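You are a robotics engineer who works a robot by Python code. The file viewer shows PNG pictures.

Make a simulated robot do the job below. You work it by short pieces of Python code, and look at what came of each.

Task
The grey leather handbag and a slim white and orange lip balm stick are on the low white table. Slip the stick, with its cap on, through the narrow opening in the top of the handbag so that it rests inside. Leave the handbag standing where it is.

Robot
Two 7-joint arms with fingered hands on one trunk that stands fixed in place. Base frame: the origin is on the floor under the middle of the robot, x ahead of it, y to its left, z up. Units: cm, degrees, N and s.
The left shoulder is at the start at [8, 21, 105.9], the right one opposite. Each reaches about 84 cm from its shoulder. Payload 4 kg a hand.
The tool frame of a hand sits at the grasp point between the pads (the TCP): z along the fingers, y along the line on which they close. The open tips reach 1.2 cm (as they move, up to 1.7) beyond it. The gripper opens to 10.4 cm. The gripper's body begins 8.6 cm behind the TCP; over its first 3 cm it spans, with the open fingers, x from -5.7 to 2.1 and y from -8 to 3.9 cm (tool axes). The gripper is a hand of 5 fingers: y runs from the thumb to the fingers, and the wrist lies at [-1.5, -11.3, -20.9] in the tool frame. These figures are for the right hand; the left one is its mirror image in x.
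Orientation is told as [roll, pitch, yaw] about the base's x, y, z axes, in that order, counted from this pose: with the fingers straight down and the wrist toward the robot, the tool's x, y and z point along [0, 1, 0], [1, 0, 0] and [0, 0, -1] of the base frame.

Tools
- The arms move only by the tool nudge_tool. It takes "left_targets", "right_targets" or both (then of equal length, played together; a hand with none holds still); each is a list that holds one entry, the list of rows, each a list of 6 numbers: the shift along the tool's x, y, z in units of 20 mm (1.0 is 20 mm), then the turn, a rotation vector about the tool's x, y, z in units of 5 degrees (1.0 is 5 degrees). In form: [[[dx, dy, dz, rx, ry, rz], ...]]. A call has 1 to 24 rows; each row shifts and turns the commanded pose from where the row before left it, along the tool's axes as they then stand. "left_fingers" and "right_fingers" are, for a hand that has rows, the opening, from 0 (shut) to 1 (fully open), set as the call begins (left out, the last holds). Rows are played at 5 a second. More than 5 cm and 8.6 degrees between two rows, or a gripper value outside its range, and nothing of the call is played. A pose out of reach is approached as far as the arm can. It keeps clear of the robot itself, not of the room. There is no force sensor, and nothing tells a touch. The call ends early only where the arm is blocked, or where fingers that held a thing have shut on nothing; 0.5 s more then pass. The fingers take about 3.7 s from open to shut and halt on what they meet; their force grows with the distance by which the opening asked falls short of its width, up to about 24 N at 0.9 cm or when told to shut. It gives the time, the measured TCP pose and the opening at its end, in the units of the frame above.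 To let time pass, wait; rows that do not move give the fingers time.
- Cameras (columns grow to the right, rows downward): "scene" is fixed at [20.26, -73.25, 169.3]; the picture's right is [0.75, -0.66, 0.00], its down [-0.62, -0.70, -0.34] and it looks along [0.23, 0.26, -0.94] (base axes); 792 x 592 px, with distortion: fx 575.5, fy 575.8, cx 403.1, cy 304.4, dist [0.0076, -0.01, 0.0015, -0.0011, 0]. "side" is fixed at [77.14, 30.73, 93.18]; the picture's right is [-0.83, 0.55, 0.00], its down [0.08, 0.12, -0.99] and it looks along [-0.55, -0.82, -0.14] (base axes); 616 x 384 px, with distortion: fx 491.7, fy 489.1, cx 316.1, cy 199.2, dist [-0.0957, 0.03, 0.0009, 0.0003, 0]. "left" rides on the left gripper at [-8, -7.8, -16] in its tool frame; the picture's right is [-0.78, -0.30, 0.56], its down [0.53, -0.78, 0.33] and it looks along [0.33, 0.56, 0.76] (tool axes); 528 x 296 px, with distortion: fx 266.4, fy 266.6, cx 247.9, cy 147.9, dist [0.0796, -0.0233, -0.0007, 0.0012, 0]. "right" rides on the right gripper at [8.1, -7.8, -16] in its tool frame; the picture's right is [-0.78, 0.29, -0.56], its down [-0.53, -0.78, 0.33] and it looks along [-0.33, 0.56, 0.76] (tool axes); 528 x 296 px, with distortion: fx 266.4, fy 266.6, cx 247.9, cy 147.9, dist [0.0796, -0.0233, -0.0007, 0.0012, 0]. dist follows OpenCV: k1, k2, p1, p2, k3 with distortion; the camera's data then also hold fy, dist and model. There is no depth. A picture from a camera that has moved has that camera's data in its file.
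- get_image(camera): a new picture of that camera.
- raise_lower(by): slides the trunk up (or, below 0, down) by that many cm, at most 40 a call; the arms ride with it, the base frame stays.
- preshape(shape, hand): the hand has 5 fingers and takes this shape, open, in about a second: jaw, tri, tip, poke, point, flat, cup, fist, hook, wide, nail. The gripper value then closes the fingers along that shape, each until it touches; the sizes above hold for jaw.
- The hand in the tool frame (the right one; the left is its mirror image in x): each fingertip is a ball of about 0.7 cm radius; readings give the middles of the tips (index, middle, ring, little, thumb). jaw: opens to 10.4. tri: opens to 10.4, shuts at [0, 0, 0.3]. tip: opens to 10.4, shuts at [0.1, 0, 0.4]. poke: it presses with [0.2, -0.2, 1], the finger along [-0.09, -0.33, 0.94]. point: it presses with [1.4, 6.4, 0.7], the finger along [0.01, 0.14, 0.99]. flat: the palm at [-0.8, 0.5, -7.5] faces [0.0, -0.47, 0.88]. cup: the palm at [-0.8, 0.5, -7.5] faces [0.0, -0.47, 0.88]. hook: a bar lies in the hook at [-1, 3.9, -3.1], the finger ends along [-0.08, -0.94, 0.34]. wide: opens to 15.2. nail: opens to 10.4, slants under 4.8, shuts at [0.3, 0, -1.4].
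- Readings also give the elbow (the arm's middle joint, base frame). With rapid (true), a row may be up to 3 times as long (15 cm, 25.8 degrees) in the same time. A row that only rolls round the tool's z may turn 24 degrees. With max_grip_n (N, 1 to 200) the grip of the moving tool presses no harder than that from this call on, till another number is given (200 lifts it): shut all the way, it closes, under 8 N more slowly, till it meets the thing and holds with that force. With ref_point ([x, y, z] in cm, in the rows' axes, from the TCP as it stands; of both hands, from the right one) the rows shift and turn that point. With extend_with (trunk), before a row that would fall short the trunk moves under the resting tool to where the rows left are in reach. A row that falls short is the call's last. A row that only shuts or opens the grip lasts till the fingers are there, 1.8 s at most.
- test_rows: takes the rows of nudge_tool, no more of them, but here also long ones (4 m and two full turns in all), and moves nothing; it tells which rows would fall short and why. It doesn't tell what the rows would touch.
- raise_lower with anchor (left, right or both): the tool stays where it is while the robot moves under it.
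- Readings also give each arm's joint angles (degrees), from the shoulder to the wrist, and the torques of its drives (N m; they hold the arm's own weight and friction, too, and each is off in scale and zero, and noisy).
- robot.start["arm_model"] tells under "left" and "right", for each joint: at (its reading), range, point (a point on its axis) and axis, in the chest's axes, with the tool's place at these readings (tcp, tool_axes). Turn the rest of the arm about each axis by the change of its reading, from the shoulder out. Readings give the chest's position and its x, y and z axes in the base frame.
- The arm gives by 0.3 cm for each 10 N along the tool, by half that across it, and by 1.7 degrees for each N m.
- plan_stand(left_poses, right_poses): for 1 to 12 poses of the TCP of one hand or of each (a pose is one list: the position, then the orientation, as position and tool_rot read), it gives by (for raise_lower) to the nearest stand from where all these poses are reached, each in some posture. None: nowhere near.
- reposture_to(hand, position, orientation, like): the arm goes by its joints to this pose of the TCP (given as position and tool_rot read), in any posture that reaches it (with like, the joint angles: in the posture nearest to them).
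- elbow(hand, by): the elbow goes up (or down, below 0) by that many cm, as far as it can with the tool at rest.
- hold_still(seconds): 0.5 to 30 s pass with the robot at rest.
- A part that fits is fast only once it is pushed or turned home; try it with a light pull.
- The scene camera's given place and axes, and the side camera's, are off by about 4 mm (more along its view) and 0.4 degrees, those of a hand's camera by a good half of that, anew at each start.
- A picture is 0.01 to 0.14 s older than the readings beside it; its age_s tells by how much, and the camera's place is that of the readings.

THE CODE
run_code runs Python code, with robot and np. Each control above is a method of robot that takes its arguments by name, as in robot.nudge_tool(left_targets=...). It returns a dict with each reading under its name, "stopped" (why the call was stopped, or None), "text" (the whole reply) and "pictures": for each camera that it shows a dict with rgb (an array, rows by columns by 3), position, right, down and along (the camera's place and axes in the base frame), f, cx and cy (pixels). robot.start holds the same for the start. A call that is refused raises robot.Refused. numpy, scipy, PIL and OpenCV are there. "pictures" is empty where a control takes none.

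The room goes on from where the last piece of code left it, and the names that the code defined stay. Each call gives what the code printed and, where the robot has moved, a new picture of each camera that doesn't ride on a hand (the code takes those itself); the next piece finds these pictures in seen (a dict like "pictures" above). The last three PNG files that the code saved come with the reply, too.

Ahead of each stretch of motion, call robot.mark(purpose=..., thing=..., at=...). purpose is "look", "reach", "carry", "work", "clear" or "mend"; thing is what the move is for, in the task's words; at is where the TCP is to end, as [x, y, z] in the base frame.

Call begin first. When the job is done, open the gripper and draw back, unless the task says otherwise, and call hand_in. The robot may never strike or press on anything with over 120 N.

Request:
begin()

```text
The code runs in /workdir/runs/start0.
clock: 0.0
left_position: [42.27, -7.44, 96.81]
left_tool_rot: [0.2, 0.1, 0.0]
left_finger_gap: 10.38
left_shape: jaw
left_fingertips: [[-0.65, 5.78, 0.28], [1.13, 5.89, 0.47], [2.78, 5.93, -0.01], [4.3, 5.71, -1.92], [-0.09, -5.89, 0.17]]
left_joint angles: [-66.2, 63.2, 21.2, 96.6, -54.0, -115.3, 9.1]
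left_joint torques: [-1.52, 11.29, -1.0, 2.04, -0.24, 1.04, -0.02]
left_elbow: [17.96, -2.89, 90.8]
right_position: [34.86, -47.43, 98.6]
right_tool_rot: [0.1, 0.1, 0.1]
right_finger_gap: 10.36
right_shape: jaw
right_fingertips: [[0.58, 5.82, 0.36], [-1.08, 5.87, 0.37], [-2.81, 5.87, -0.04], [-4.32, 5.68, -1.8], [0.07, -5.91, 0.17]]
right_joint angles: [83.8, 67.5, -27.4, 102.4, 71.9, -115.3, -5.3]
right_joint torques: [-0.89, 11.53, 2.57, 1.31, 0.03, 0.81, 0.27]
right_elbow: [10.16, -47.76, 92.77]
trunk travel left (down, up): [-43.4, 40.6]
chest position: [0.12, -0.14, 105.88]
chest axes: [[1.0, -0.0002, -0.0017], [0.0002, 1.0, 0.0021], [0.0017, -0.0021, 1.0]]
at 0 s; pictures: scene, side
```

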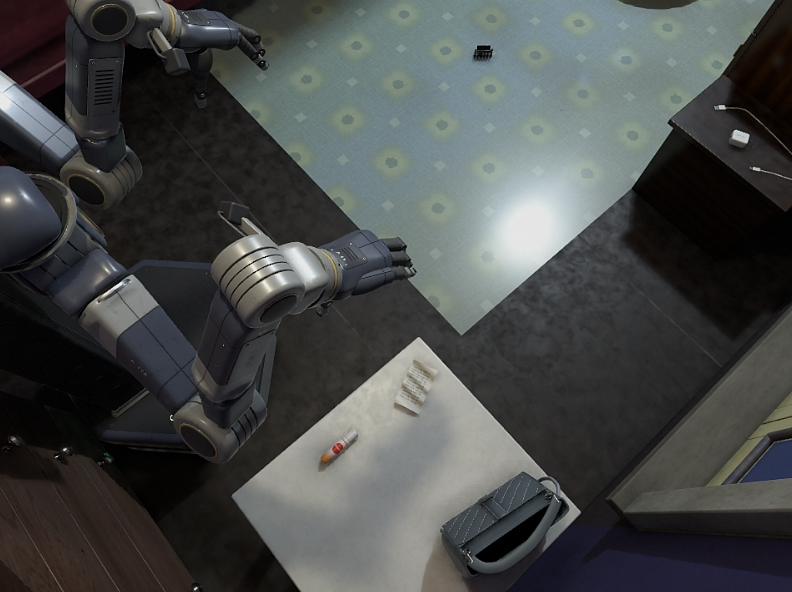

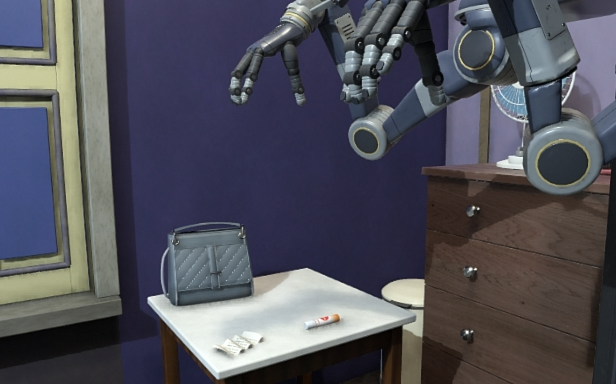

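```python
import cv2, json
from PIL import Image
print(robot.start.keys())
print(robot.start['arm_model'])
P=robot.start['pictures']
for k,v in P.items():
    print(k,{a:b for a,b in v.items() if a!='rgb'})
def crop(img,x0,y0,x1,y1,s,name):
    im=Image.fromarray(img[y0:y1,x0:x1]).resize(((x1-x0)*s,(y1-y0)*s),Image.BICUBIC); im.save(name)
crop(P['scene']['rgb'],420,450,600,592,6,'a.png')
crop(P['side']['rgb'],140,205,280,320,8,'b.png')
crop(P['scene']['rgb'],300,410,380,480,12,'c.png')
```

```text
dict_keys(['stopped', 'text', 'clock', 'left_position', 'left_tool_rot', 'left_finger_gap', 'left_shape', 'left_fingertips', 'left_joint angles', 'left_joint torques', 'left_elbow', 'right_position', 'right_tool_rot', 'right_finger_gap', 'right_shape', 'right_fingertips', 'right_joint angles', 'right_joint torques', 'right_elbow', 'trunk travel left (down, up)', 'chest position', 'chest axes', 'pictures', 'arm_model'])
{'left': {'at': [-66.15, 63.24, 21.18, 96.63, -53.96, -115.3, 9.1], 'range': [[-107.0, 107.0], [-66.0, 124.0], [-147.0, 147.0], [2.0, 147.0], [-164.0, 164.0], [-115.0, 115.0], [-172.0, 172.0]], 'point': [[7.81, 21.24, 6.98], [7.82, 21.22, -0.02], [11.07, 13.87, -4.05], [17.67, -2.83, -15.13], [21.2, -2.5, -5.98], [30.45, -5.36, 11.97], [34.68, -5.38, 6.39]], 'axis': [[-0.0017, 0.0021, 1.0], [-0.9146, -0.4043, -0.0007], [-0.3617, 0.8176, 0.448], [-0.7876, -0.5251, 0.3224], [-0.4537, 0.1402, -0.8801], [-0.1262, -0.9877, -0.0923], [-0.6037, 0.0027, 0.7972]], 'slides': [False, False, False, False, False, False, False], 'tcp': [41.85, -6.93, -8.92], 'tool_axes': [[0.0001, 1.0, -0.0033], [1.0, -0.0001, 0.0023], [0.0023, -0.0033, -1.0]]}, 'right': {'at': [83.79, 67.49, -27.38, 102.42, 71.88, -115.31, -5.34], 'range': [[-107.0, 107.0], [-66.0, 124.0], [-147.0, 147.0], [2.0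, 147.0], [-164.0, 164.0], [-115.0, 115.0], [-172.0, 172.0]], 'point': [[7.81, -20.76, 7.07], [7.82, -20.78, 0.07], [8.72, -29.05, -3.36], [9.85, -47.78, -13.0], [13.85, -46.65, -4.12], [23.22, -48.32, 13.93], [27.45, -48.34, 8.35]], 'axis': [[0.0017, -0.0021, -1.0], [-0.9941, -0.1082, -0.0015], [0.1006, -0.9192, -0.3807], [-0.8645, -0.2702, 0.4239], [0.4594, -0.0821, 0.8845], [-0.0748, -0.9958, -0.0536], [0.6038, -0.0024, -0.7971]], 'slides': [False, False, False, False, False, False, False], 'tcp': [34.62, -46.88, -6.97], 'tool_axes': [[0.0006, 1.0, -0.0026], [1.0, -0.0006, 0.0025], [0.0025, -0.0026, -1.0]]}}
scene {'position': array([ 20.26, -73.25, 169.3 ]), 'right': array([ 0.7495, -0.662 ,  0.    ]), 'down': array([-0.6222, -0.7045, -0.3414]), 'along': array([ 0.226 ,  0.2559, -0.9399]), 'f': 575.5, 'cx': 403.1, 'cy': 304.4, 'fy': 575.8, 'dist': array([ 0.0076, -0.01  ,  0.0015, -0.0011,  0.    ]), 'model': 'radial', 'age_s': 0.075}
right {'position': array([ 27.2 , -39.23, 114.51]), 'right': array([ 0.297 , -0.7771,  0.5549]), 'down': array([-0.7782, -0.5337, -0.3309]), 'along': array([ 0.5534, -0.3336, -0.7632]), 'f': 266.4, 'cx': 247.9, 'cy': 147.9, 'fy': 266.6, 'dist': array([ 0.0796, -0.0233, -0.0007,  0.0012,  0.    ]), 'model': 'radial', 'age_s': 0.043}
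left {'position': array([ 34.35, -15.35, 112.64]), 'right': array([-0.2981, -0.7743, -0.5582]), 'down': array([-0.7764,  0.5369, -0.3301]), 'along': array([ 0.5553,  0.3351, -0.7612]), 'f': 266.4, 'cx': 247.9, 'cy': 147.9, 'fy': 266.6, 'dist': array([ 0.0796, -0.0233, -0.0007,  0.0012,  0.    ]), 'model': 'radial', 'age_s': 0.025}
side {'position': array([77.14, 30.73, 93.18]), 'right': array([-0.833 ,  0.5532,  0.    ]), 'down': array([ 0.0792,  0.1192, -0.9897]), 'along': array([-0.5475, -0.8245, -0.1431]), 'f': 491.7, 'cx': 316.1, 'cy': 199.2, 'fy': 489.1, 'dist': array([-0.0957,  0.03  ,  0.0009,  0.0003,  0.    ]), 'model': 'radial', 'age_s': 0.1}
at 0 s; pictures: a.png, b.png, c.png
```

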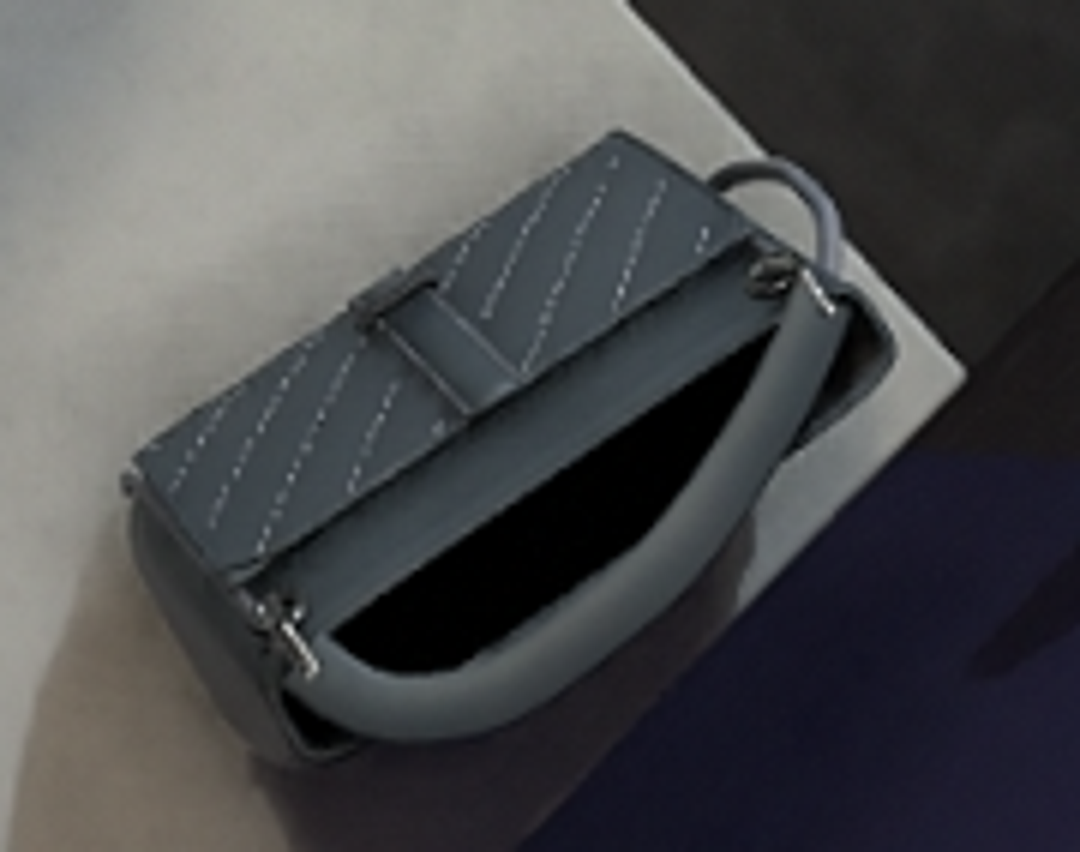

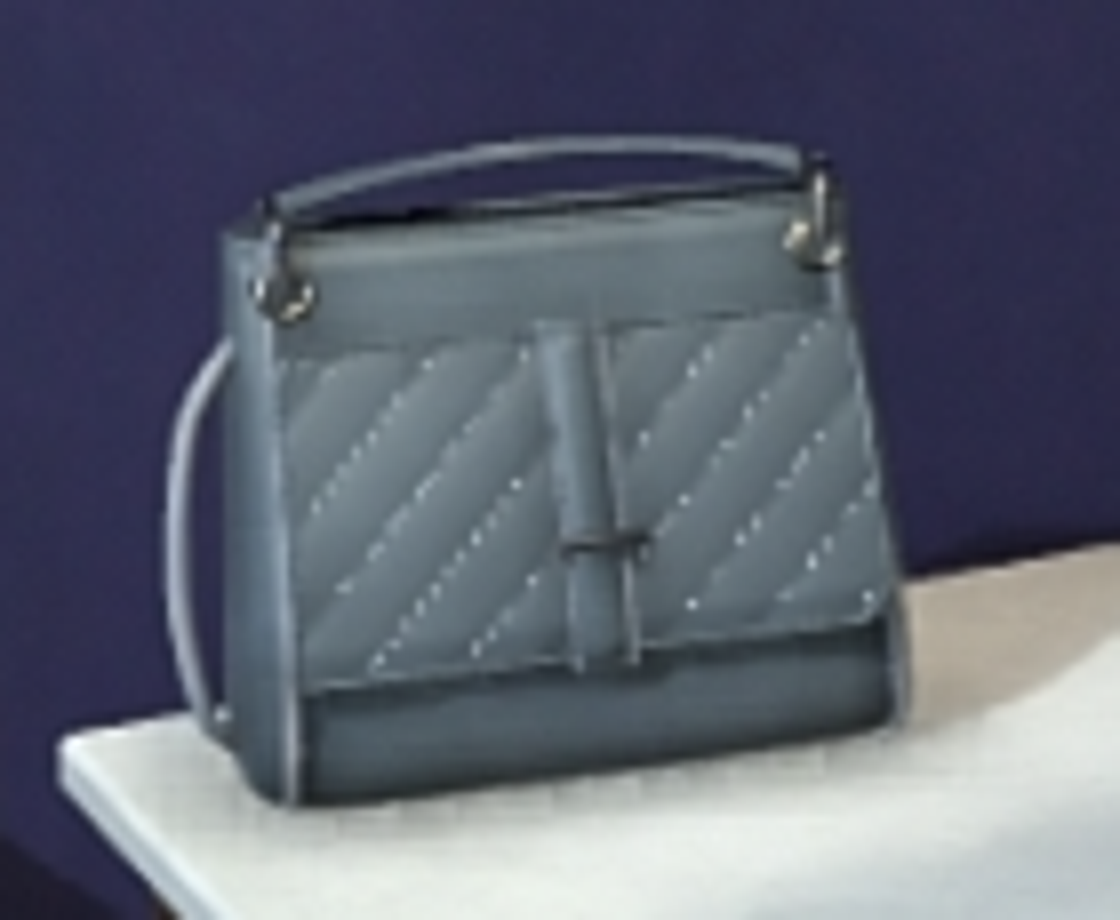

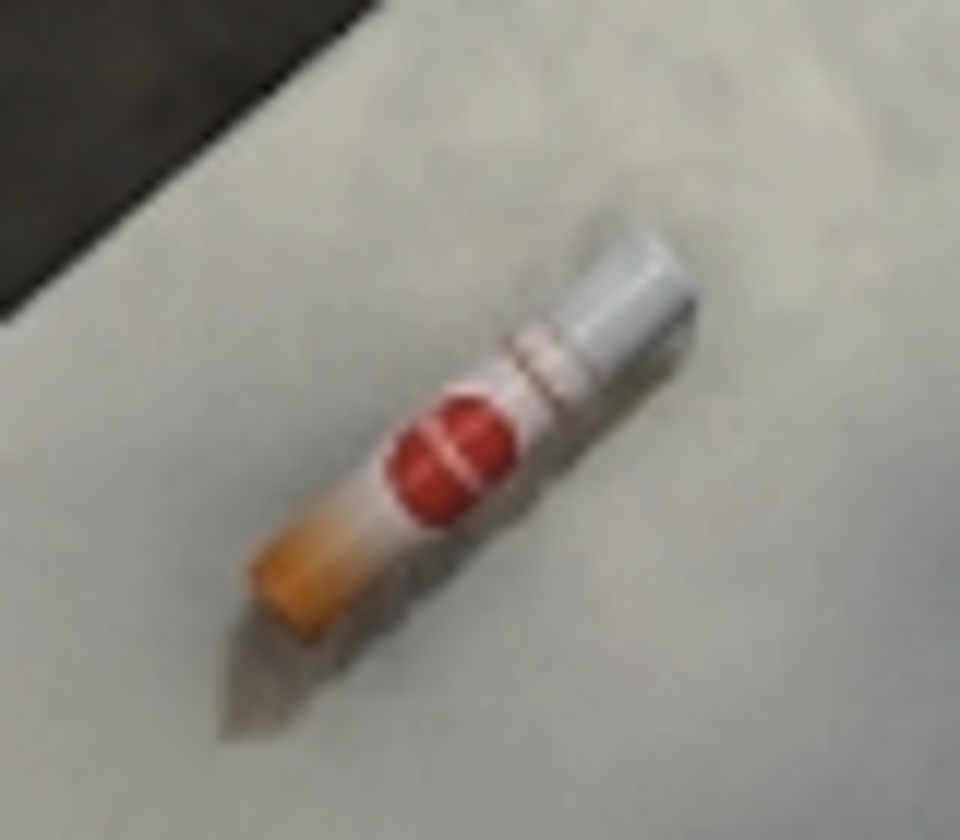

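```python
crop(P['side']['rgb'],290,300,360,340,14,'a.png')
r=robot.get_image(camera='right'); 
crop(r['pictures']['right']['rgb'],0,0,528,296,2,'b.png')
crop(P['side']['rgb'],130,200,440,384,4,'c.png')
```

```text
at 0 s; pictures: a.png, b.png, c.png
```

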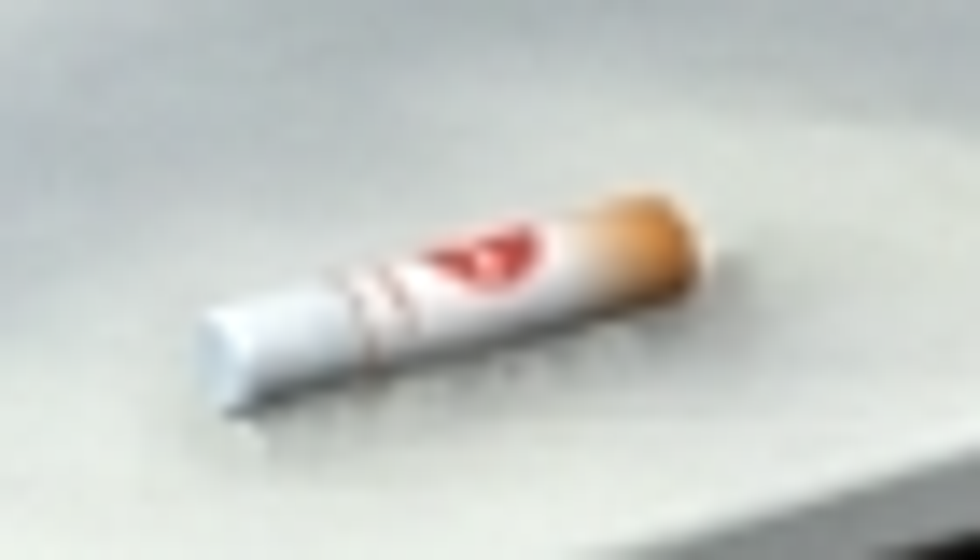

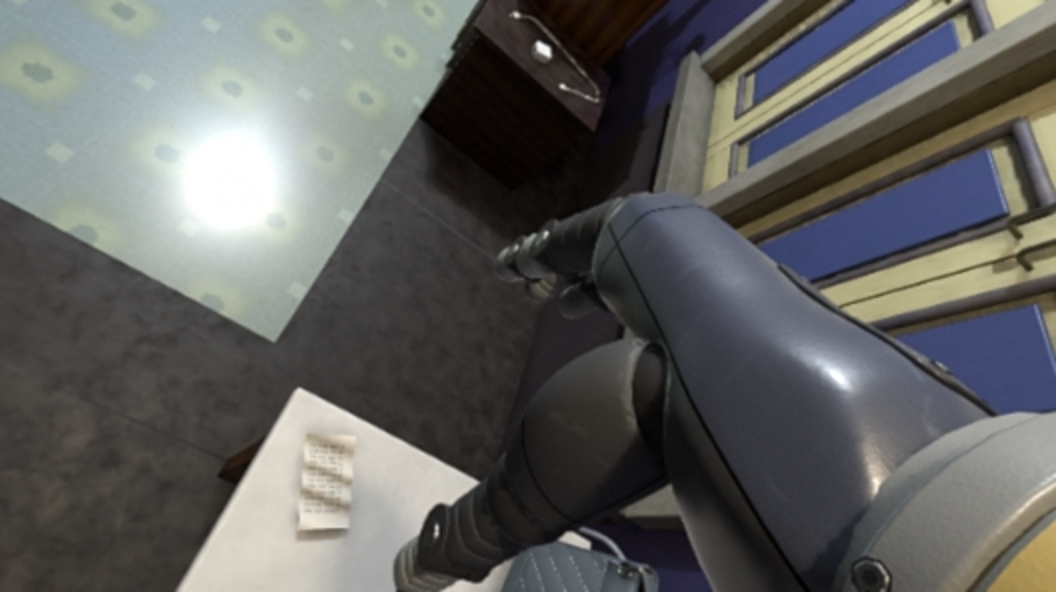

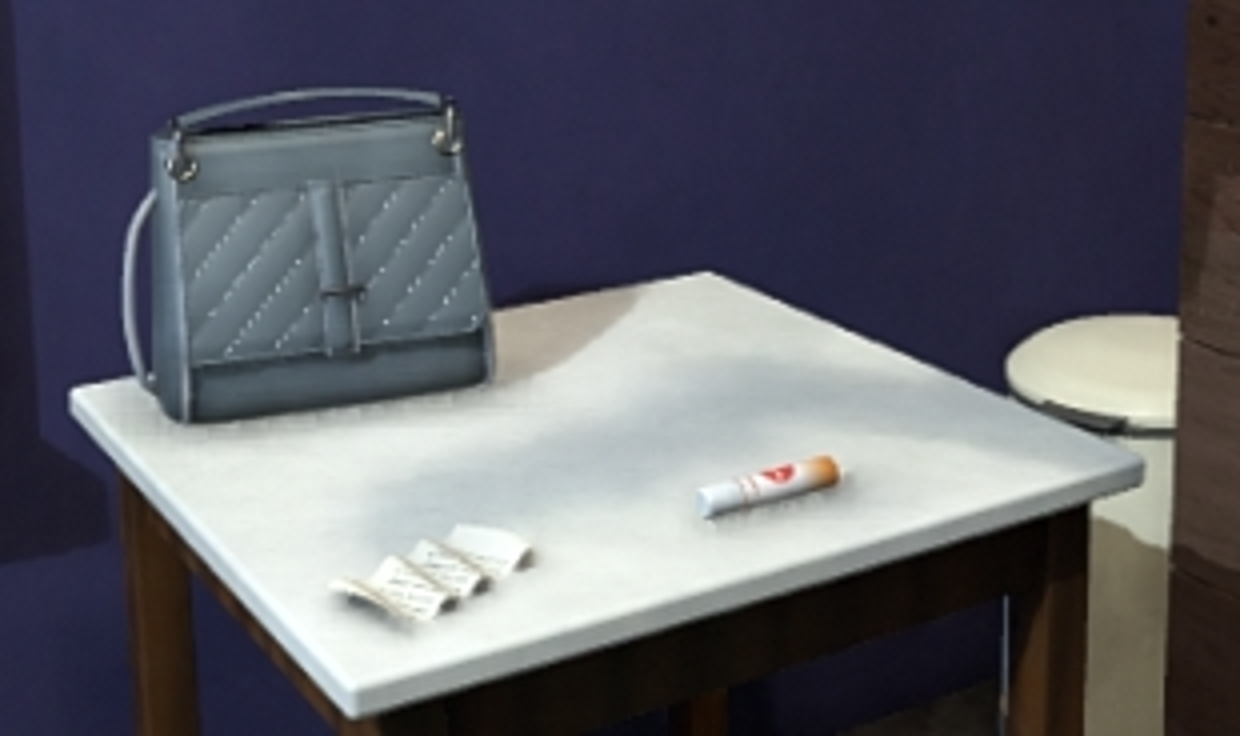

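```python
def ray(c,uv):
    K=np.array([[c['f'],0,c['cx']],[0,c.get('fy',c['f']),c['cy']],[0,0,1]])
    n=cv2.undistortPoints(np.array([[uv]],float),K,np.array(c['dist']))[0,0]
    d=c['right']*n[0]+c['down']*n[1]+c['along']
    return np.array(c['position'],float),d/np.linalg.norm(d)
def proj(c,p):
    K=np.array([[c['f'],0,c['cx']],[0,c.get('fy',c['f']),c['cy']],[0,0,1]])
    p=np.atleast_2d(np.array(p,float))-c['position']
    q=np.stack([p@c['right'],p@c['down'],p@c['along']],1)
    return cv2.projectPoints(q,np.zeros(3),np.zeros(3),K,np.array(c['dist']))[0][:,0]
def tri(*rs):
    A=np.zeros((3,3));b=np.zeros(3)
    for o,d in rs:
        M=np.eye(3)-np.outer(d,d);A+=M;b+=M@o
    p=np.linalg.solve(A,b)
    return p,[np.linalg.norm(np.cross(p-o,d)) for o,d in rs]
def onz(c,uv,z):
    o,d=ray(c,uv);return o+d*(z-o[2])/d[2]
def un(u,v,x0,y0,s): return (x0+(u+.5)/s-.5,y0+(v+.5)/s-.5)
np.set_printoptions(precision=2,suppress=True)
S,D,H=P['scene'],P['side'],r['pictures']['right']
pts={'corner near':((419.5,337),un(355,693,130,200,4),un(300,388,0,0,2)),
'corner bag':(un(966,374,420,450,6),un(60,742,140,205,8)),
'corner robot':((231.5,495.5),un(1143,462,130,200,4)),
'cap end':(un(668,258,300,410,12),un(222,360,290,300,14)),
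'orange end':(un(282,607,300,410,12),un(680,245,290,300,14)),
'red':(un(452,460,300,410,12),un(480,245,290,300,14)),
'ring +x':(un(772,275,420,450,6),un(283,297,140,205,8)),
'ring -x':(un(280,607,420,450,6),un(812,243,140,205,8)),
'handle end +x':(un(822,295,420,450,6),un(275,203,140,205,8)),
'handle end -x':(un(305,660,420,450,6),un(815,160,140,205,8)),
'buckle':(un(392,300,420,450,6),un(605,545,140,205,8)),
'strap top':(un(497,397,420,450,6),un(570,322,140,205,8)),
'flap +x':(un(615,132,420,450,6),un(303,692,140,205,8)),
'flap -x':(un(135,462,420,450,6),un(885,615,140,205,8)),
'handle mid':(un(640,600,420,450,6),un(520,150,140,205,8)),
'front rim mid':(un(560,470,420,450,6),un(555,215,140,205,8)),
}
for k,v in pts.items():
    rs=[ray(c,uv) for c,uv in zip((S,D,H),v)]
    print(k,*tri(*rs))
```

```text
corner near [ 46.73 -48.27  49.21] [np.float64(0.308573857115831), np.float64(0.5834688283497262), np.float64(0.4376954000820909)]
corner bag [ 46.52 -95.96  49.28] [np.float64(0.08750120623816164), np.float64(0.08750120623815015)]
corner robot [ -3.   -48.06  49.43] [np.float64(0.2641198722086132), np.float64(0.2641198722086196)]
cap end [ 23.28 -54.91  50.74] [np.float64(0.1766897070445311), np.float64(0.17668970704452167)]
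orange end [ 14.69 -54.93  50.7 ] [np.float64(0.3517825221222492), np.float64(0.35178252212224376)]
red [ 18.38 -55.13  51.47] [np.float64(0.26682836899939755), np.float64(0.2668283689994079)]
ring +x [ 40.86 -87.47  65.32] [np.float64(0.03678925738234341), np.float64(0.036789257382357644)]
ring -x [ 24.27 -84.41  65.63] [np.float64(0.08747441385944028), np.float64(0.0874744138594336)]
handle end +x [ 40.84 -88.32  68.19] [np.float64(0.15328038565079147), np.float64(0.1532803856508046)]
handle end -x [ 23.69 -85.49  68.16] [np.float64(0.17620063680585854), np.float64(0.1762006368058624)]
buckle [ 33.05 -81.29  57.61] [np.float64(0.13257123242517094), np.float64(0.1325712324251751)]
strap top [ 32.68 -84.67  64.04] [np.float64(0.1834111085033427), np.float64(0.18341110850334186)]
flap +x [ 42.39 -82.64  54.12] [np.float64(0.10622455742656438), np.float64(0.10622455742656985)]
flap -x [ 24.21 -79.68  54.23] [np.float64(0.07018612635913068), np.float64(0.07018612635916459)]
handle mid [ 31.68 -90.45  68.52] [np.float64(0.09182636772652301), np.float64(0.0918263677265352)]
front rim mid [ 32.27 -86.81  67.09] [np.float64(0.21117644423490517), np.float64(0.21117644423490567)]
at 0 s; pictures: none, as the robot has not moved
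```

```python
def rect(c,x0,x1,y0,y1,z,ppc,name,gamma=1.0,grid=1):
    xs=np.arange(x0,x1,1/ppc);ys=np.arange(y1,y0,-1/ppc)
    X,Y=np.meshgrid(xs,ys)
    uv=proj(c,np.stack([X.ravel(),Y.ravel(),np.full(X.size,z)],1)).reshape(X.shape+(2,)).astype(np.float32)
    im=cv2.remap(c['rgb'],uv[...,0],uv[...,1],cv2.INTER_CUBIC)
    im=(255*(im/255.)**gamma).astype(np.uint8).copy()
    ov=im.copy()
    for x in range(int(np.ceil(x0)),int(x1)+1,grid):
        u=int((x-x0)*ppc);cv2.line(ov,(u,0),(u,im.shape[0]),(0,255,0),1)
    for y in range(int(np.ceil(y0)),int(y1)+1,grid):
        v=int((y1-y)*ppc);cv2.line(ov,(0,v),(im.shape[1],v),(0,255,0),1)
    im=cv2.addWeighted(im,.8,ov,.2,0)
    for x in range(int(np.ceil(x0)),int(x1)+1,grid):
        cv2.putText(im,str(x),(int((x-x0)*ppc)+1,12),0,.4,(255,255,0),1)
    for y in range(int(np.ceil(y0)),int(y1)+1,grid):
        cv2.putText(im,str(y),(0,int((y1-y)*ppc)-2),0,.4,(255,255,0),1)
    Image.fromarray(im).save(name)
rect(S,20,45,-96,-79,67.1,44,'a.png',0.55)
rect(S,12,26,-59,-51,50.6,70,'b.png',1)
g=(255*(D['rgb']/255.)**0.6).astype(np.uint8)
crop(g,160,215,255,255,12,'c.png')
```

```text
at 0 s; pictures: a.png, b.png, c.png
```

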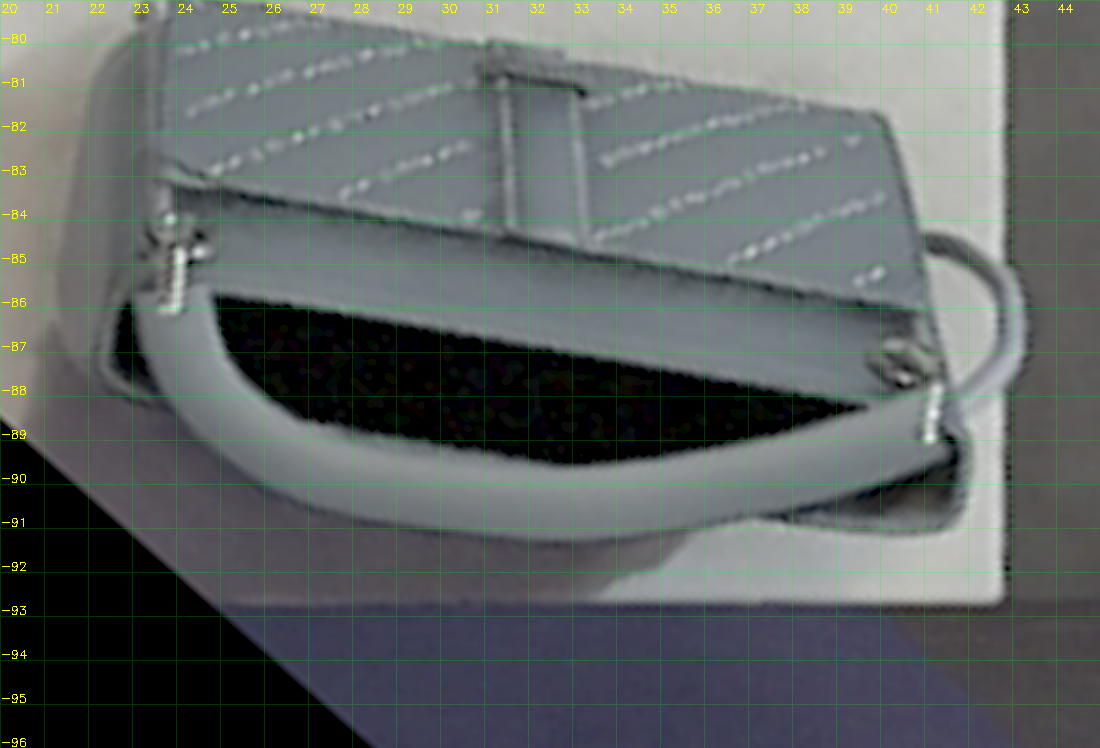

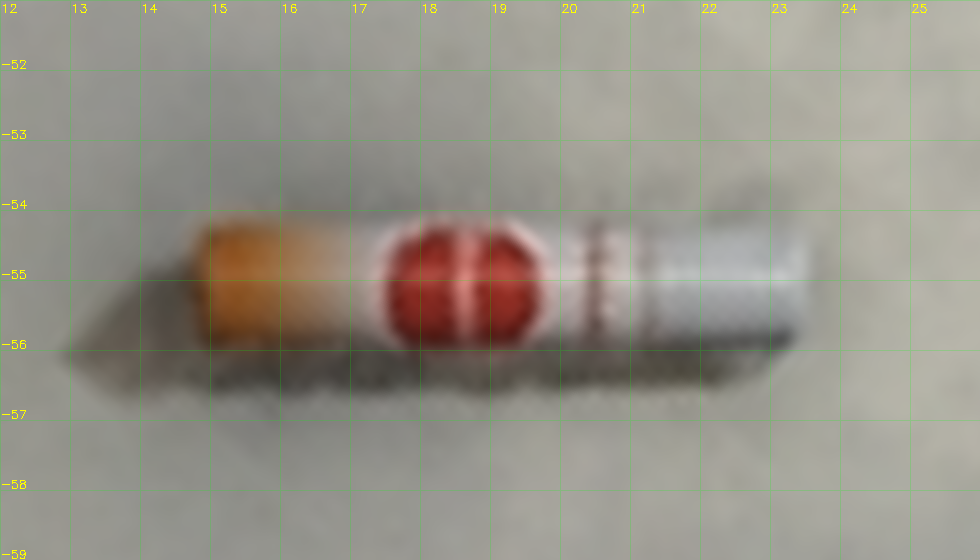

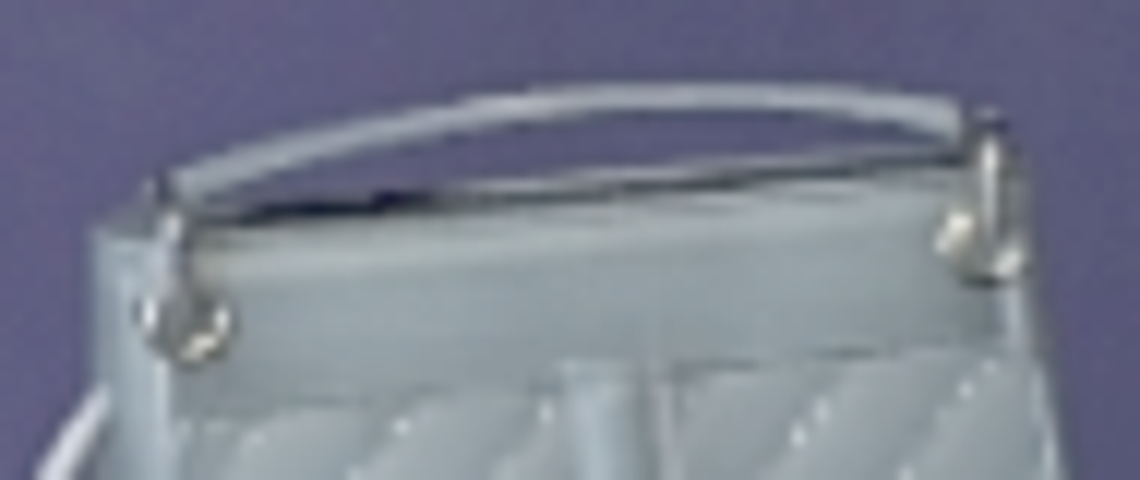

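```python
from scipy.spatial.transform import Rotation as Rot, Slerp
B=np.array([[0,1,0],[1,0,0],[0,0,-1.]]).T
def R_of(rpy): return Rot.from_euler('xyz',rpy,degrees=True).as_matrix()@B
def rpy_of(R): return Rot.from_matrix(R@B.T).as_euler('xyz',degrees=True)
for a,b in [((12,441),(471,211)),((65,453),(469,272)),((103,461),(466,335))]:
    print('knob',*tri(ray(S,a),ray(D,b)))
for b in [(471,211),(469,272),(466,335)]:
    print('knob2',*tri(ray(S,(197,588)),ray(D,b)))
print('sill',*tri(ray(S,(607,499)),ray(H,un(690,55,0,0,2))))
ang=np.radians(-9.8)
es=np.array([np.cos(ang),np.sin(ang),0]); et=np.array([np.sin(ang),-np.cos(ang),0])
R0=R_of([0,0,-90]); print(R0.T)
R1=np.stack([[0,0,-1.],es,et],1); print(np.linalg.det(R1),rpy_of(R1))
pg=np.array([16.5,-55,50.9]); pi=np.array([30,-87.6,70.])
print(robot.plan_stand(right_poses=[list(pg)+list(rpy_of(R0)),list(pi)+list(rpy_of(R1)),list(pi+[0,0,8])+list(rpy_of(R1))])['text'])
def rows_between(poses):
    out=[]
    for (p,R),(q,Q) in zip(poses[:-1],poses[1:]):
        out.append([float(x) for x in np.r_[R.T@(q-p)/2, Rot.from_matrix(R.T@Q).as_rotvec(degrees=True)/5]])
    return out
st=robot.start
ps,Rs=np.array(st['right_position']),R_of(st['right_tool_rot'])
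t=robot.test_rows(right_targets=[rows_between([(ps,Rs),(pg+[0,0,8],R0),(pg,R0),(pg+[0,0,8],R0),(pi+[0,0,8],R1),(pi,R1)])])
print(t)
```

```text
knob [-11.46 -32.34  79.74] [np.float64(7.12794920910035), np.float64(7.127949209100346)]
knob [-11.6  -32.17  65.72] [np.float64(6.866987910144768), np.float64(6.866987910144768)]
knob [-11.77 -31.71  51.09] [np.float64(7.114231545399177), np.float64(7.11423154539918)]
knob2 [-16.59 -53.96  70.39] [np.float64(8.196229518842319), np.float64(8.196229518842319)]
knob2 [-20.14 -53.69  54.37] [np.float64(5.955226218763264), np.float64(5.9552262187632685)]
knob2 [-23.9  -53.3   36.46] [np.float64(3.3757610842887074), np.float64(3.3757610842887056)]
sill [ 42.22 -66.24 107.89] [np.float64(20.21508161870461), np.float64(20.21508161870459)]
[[ 1.  0.  0.]
 [ 0. -1.  0.]
 [ 0.  0. -1.]]
0.9999999999999999 [-90.    0.   -9.8]
by: -20.0
{'stopped': None, 'text': 'every row is in reach\nright fingertips at the last pose, as now bent (base frame): [[35.6, -88.7, 69.5], [35.7, -88.8, 71.2], [35.8, -88.4, 72.9], [35.9, -86.5, 74.4], [24.1, -86.6, 70.1]]', 'every row is in reach': '', 'right fingertips at the last pose, as now bent (base frame)': [[35.6, -88.7, 69.5], [35.7, -88.8, 71.2], [35.8, -88.4, 72.9], [35.9, -86.5, 74.4], [24.1, -86.6, 70.1]], 'pictures': {}}
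at 0 s; pictures: scene, side
```

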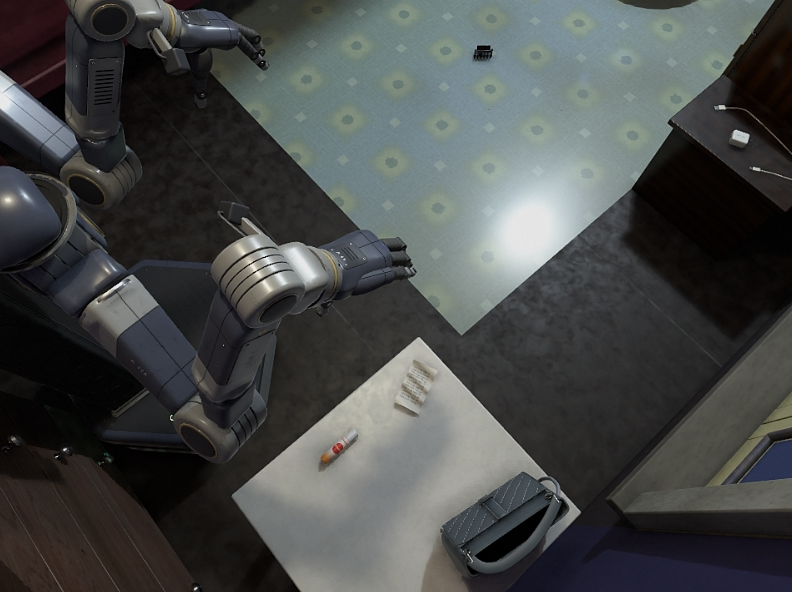

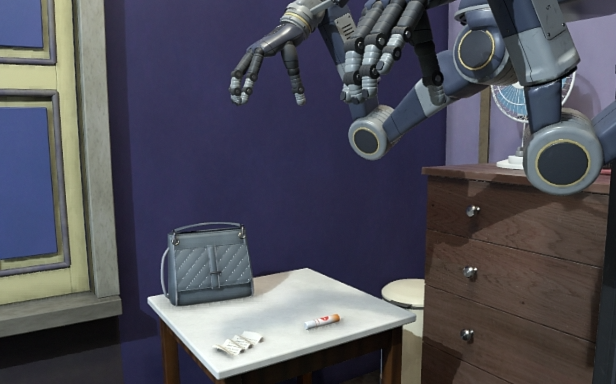

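```python
from scipy.optimize import least_squares
# dresser edge
def plane(c,a,b):
    o,d1=ray(c,a);_,d2=ray(c,b);n=np.cross(d1,d2);return n/np.linalg.norm(n),o
n,o=plane(S,(75,473),(188,590))
for uv in [(422,168),(525,177)]:
    oo,d=ray(D,uv);print('dresser top edge',oo+d*((o-oo)@n)/(d@n))
M=robot.start['arm_model']['right']
def fk(q,chest):
    T=np.eye(3);t=np.zeros(3);pts=[]
    for i in range(7):
        p=np.array(M['point'][i]);a=np.array(M['axis'][i]);a=a/np.linalg.norm(a)
        pts.append(T@p+t+chest)
        Ri=Rot.from_rotvec(a*np.radians(q[i]-M['at'][i])).as_matrix()
        t=t+T@(p-Ri@p);T=T@Ri
    return T@np.array(M['tcp'])+t+chest,T@np.array(M['tool_axes']).T,pts
rng_=np.array(M['range'])
def ik(p,R,q0,chest,w=0.01):
    def f(q):
        a,A,_=fk(q,chest)
        return np.r_[a-p,Rot.from_matrix(R.T@A).as_rotvec(degrees=True)*.5,w*(q-q0)]
    s=least_squares(f,np.clip(q0,rng_[:,0]+.1,rng_[:,1]-.1),bounds=(rng_[:,0],rng_[:,1]))
    return s.x,np.linalg.norm(s.fun[:6])
def interp(a,b,n):
    sl=Slerp([0,1],Rot.from_matrix([a[1],b[1]]))
    return [(a[0]+(b[0]-a[0])*s,sl(s).as_matrix()) for s in np.linspace(0,1,n+1)[1:]]
for dz in (0,-10,-20):
    ch=np.array(st['chest position'])+[0,0,dz];q=np.array(st['right_joint angles'])
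    way=[(ps+[0,0,dz],Rs),(pg+[0,0,8],R0),(pg,R0),(pg+[0,0,10],R0),(pi+[0,0,8],R1),(pi,R1)]
    print(dz)
    for a,b in zip(way[:-1],way[1:]):
        for p,R in interp(a,b,8): q,e=ik(p,R,q,ch)
        print(q.round(),round(e,2),'elbow',fk(q,ch)[2][3].round(1),'wrist',fk(q,ch)[2][5].round(1))
```

```text
dresser top edge [ -8.79 -52.81  83.84]
dresser top edge [-12.74 -27.57  83.59]
0
[107.  -9. -29. 100. -13. -56.  14.] 0.01 elbow [  9.  -14.4  76.6] wrist [ 15.  -43.7  79.8]
[107.  -9. -28.  85. -15. -41.  18.] 0.0 elbow [  8.9 -14.6  76.6] wrist [ 15.  -43.7  71.8]
[106.  -9. -29. 104. -13. -60.  14.] 0.0 elbow [  8.8 -14.7  76.5] wrist [ 15.  -43.7  81.8]
[ 97.  49. -69.  47. -96. -18.  54.] 0.09 elbow [  3.3 -42.6  85.7] wrist [ 22.4 -65.   79.6]
[  87.   50.  -81.   24. -107.  -32.   83.] 0.01 elbow [  7.2 -44.   86.7] wrist [ 22.4 -65.   71.5]
-10
[107.  -2. -33. 115. -11. -78.  15.] 0.01 elbow [  7.8 -17.9  66. ] wrist [ 15.  -43.7  79.8]
[107.  -9. -30. 104. -13. -60.  14.] 0.0 elbow [  8.9 -14.7  66.6] wrist [ 15.  -43.7  71.8]
[105.   0. -33. 118. -10. -82.  15.] 0.0 elbow [  7.3 -19.3  65.9] wrist [ 15.  -43.7  81.8]
[ 99.  50. -57.  62. -30. -12. -20.] 0.01 elbow [  2.7 -42.6  75.8] wrist [ 22.4 -65.   79.5]
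[ 80.  37. -16.  51. -49.   5. -31.] 0.02 elbow [ 10.4 -37.5  71. ] wrist [ 22.4 -65.   71.5]
-20
[ 107.   17.  -38.  124.   -4. -103.   21.] 0.01 elbow [  4.8 -27.3  56.7] wrist [ 15.  -43.7  79.8]
[107.   0. -34. 118. -10. -83.  16.] 0.0 elbow [  7.3 -19.3  55.9] wrist [ 15.  -43.7  71.8]
[ 102.   20.  -33.  125.   -3. -108.   21.] 0.0 elbow [  5.  -29.4  57.3] wrist [ 15.  -43.7  81.8]
[104.  65. -67.  70.  -4. -23. -29.] 0.01 elbow [ -0.3 -46.6  72.7] wrist [ 22.4 -65.   79.5]
[100.  52. -58.  64. -22. -14. -27.] 0.0 elbow [  2.2 -43.2  66.6] wrist [ 22.4 -65.   71.5]
at 0 s; pictures: none, as the robot has not moved
```

```python
def pose(r): return np.array(r['right_position'],float),R_of(r['right_tool_rot'])
def ease(n,a=0.25):
    t=(np.arange(n)+.5)/n;v=np.minimum(1,np.minimum(t,1-t)/a);return np.cumsum(v)/v.sum()
def line(a,b,n):
    sl=Slerp([0,1],Rot.from_matrix([a[1],b[1]]))
    return [a]+[(a[0]+(b[0]-a[0])*s,sl(min(s,1)).as_matrix()) for s in ease(n)]
def show(r):
    print('stopped',r['stopped'],'clock',r['clock'])
    for k in ('right_position','right_tool_rot','right_finger_gap','right_fingertips','right_joint angles','right_joint torques','right_elbow','chest position'): print(k,r.get(k))
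pre=np.array([16.5,-55,57.0])
robot.mark(purpose='reach',thing='lip balm stick',at=[16.5,-55,50.9])
r=robot.raise_lower(by=-6)
r=robot.preshape(shape='tri',hand='right');show(r)
rows=rows_between(line(pose(r),(pre,R0),16))
t=robot.test_rows(right_targets=[rows]);print(t['text'])
if 'every row is in reach' in t['text']:
    r=robot.nudge_tool(right_targets=[rows],right_fingers=0.45);show(r)
    H1=robot.get_image(camera='right')['pictures']['right']
    crop(H1['rgb'],0,0,528,296,2,'a.png')
```

```text
stopped None clock 2.2
right_position [35.01, -47.28, 92.56]
right_tool_rot [0.2, 0.1, 0.0]
right_finger_gap 10.2
right_fingertips [[0.84, 5.82, 0.34], [-0.85, 5.93, 0.4], [-2.49, -0.69, -5.17], [-3.78, -0.94, -5.63], [0.07, -5.91, 0.17]]
right_joint angles [83.8, 67.5, -27.4, 102.3, 71.8, -115.3, -5.4]
right_joint torques [-0.93, 11.66, 2.5, 1.33, 0.01, 0.79, 0.27]
right_elbow [10.05, -48.11, 86.9]
chest position [0.21, -0.29, 99.96]
every row is in reach
right fingertips at the last pose, as now bent (base frame): [[17.3, -60.8, 56.8], [15.5, -60.9, 56.7], [13.9, -54.3, 62.3], [12.7, -54.1, 62.8], [16.4, -49.1, 56.9]]
stopped None clock 6.6
right_position [16.6, -54.94, 57.05]
right_tool_rot [0.2, -0.1, -90.2]
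right_finger_gap 4.63
right_fingertips [[0.87, 2.98, 0.33], [-0.85, 2.99, 0.4], [-2.46, -0.77, -5.63], [-3.63, -0.94, -6.13], [0.08, -3.18, 0.28]]
right_joint angles [93.9, -7.2, -18.9, 107.9, -11.8, -65.1, 15.9]
right_joint torques [-0.87, 3.1, -0.27, 6.34, -0.23, 0.85, 0.26]
right_elbow [7.89, -15.32, 70.4]
chest position [0.11, -0.16, 99.89]
at 7 s; pictures: scene, side, a.png
```

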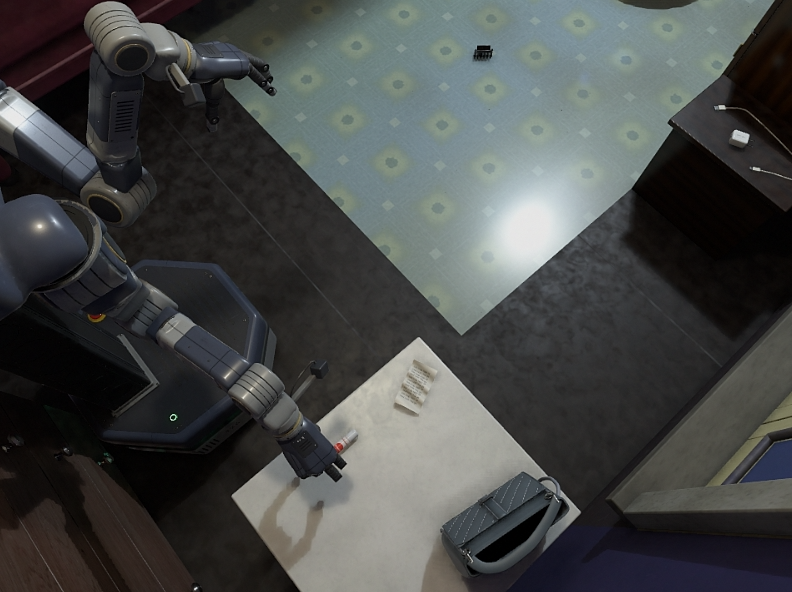

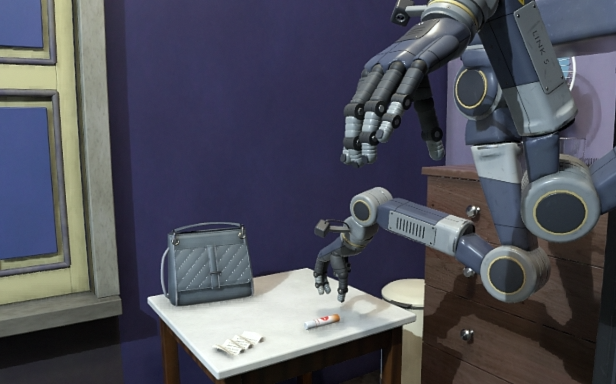

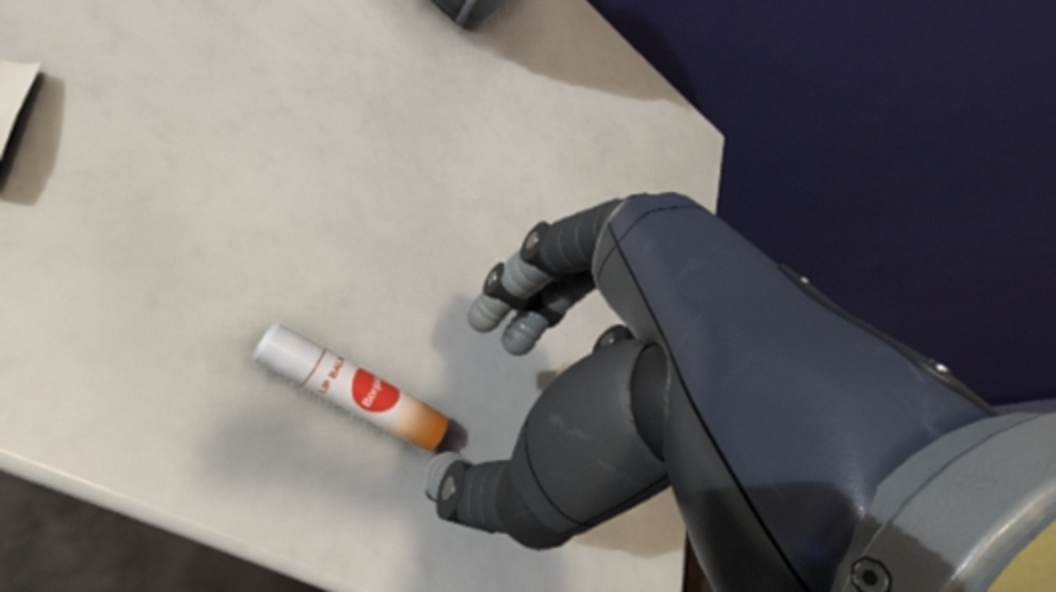

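```python
r1=r;S1,D1=seen['scene'],seen['side']
def cropm(c,x0,y0,x1,y1,s,name,pts=(),rad=0,gamma=1):
    im=np.array(Image.fromarray(c['rgb'][y0:y1,x0:x1]).resize(((x1-x0)*s,(y1-y0)*s),Image.BICUBIC))
    im=(255*(im/255.)**gamma).astype(np.uint8).copy()
    for p in pts:
        u,v=proj(c,p)[0];U=(int((u-x0+.5)*s),int((v-y0+.5)*s))
        cv2.circle(im,U,2,(0,255,0),-1)
        if rad: cv2.circle(im,U,int(rad*c['f']/((p-c['position'])@c['along'])*s),(0,255,0),1)
    Image.fromarray(im).save(name)
def tips(r):
    p,R=pose(r);return [p+R@np.array(t) for t in r['right_fingertips']]
T=[tips(r)[i] for i in (0,1,4)]
cropm(H1,110,130,290,270,6,'a.png',T,0.7)
cropm(D1,295,265,365,335,14,'b.png',T,0.7)
rect(H1,12,26,-59,-51,50.6,70,'c.png',1)
```

```text
at 7 s; pictures: a.png, b.png, c.png
```

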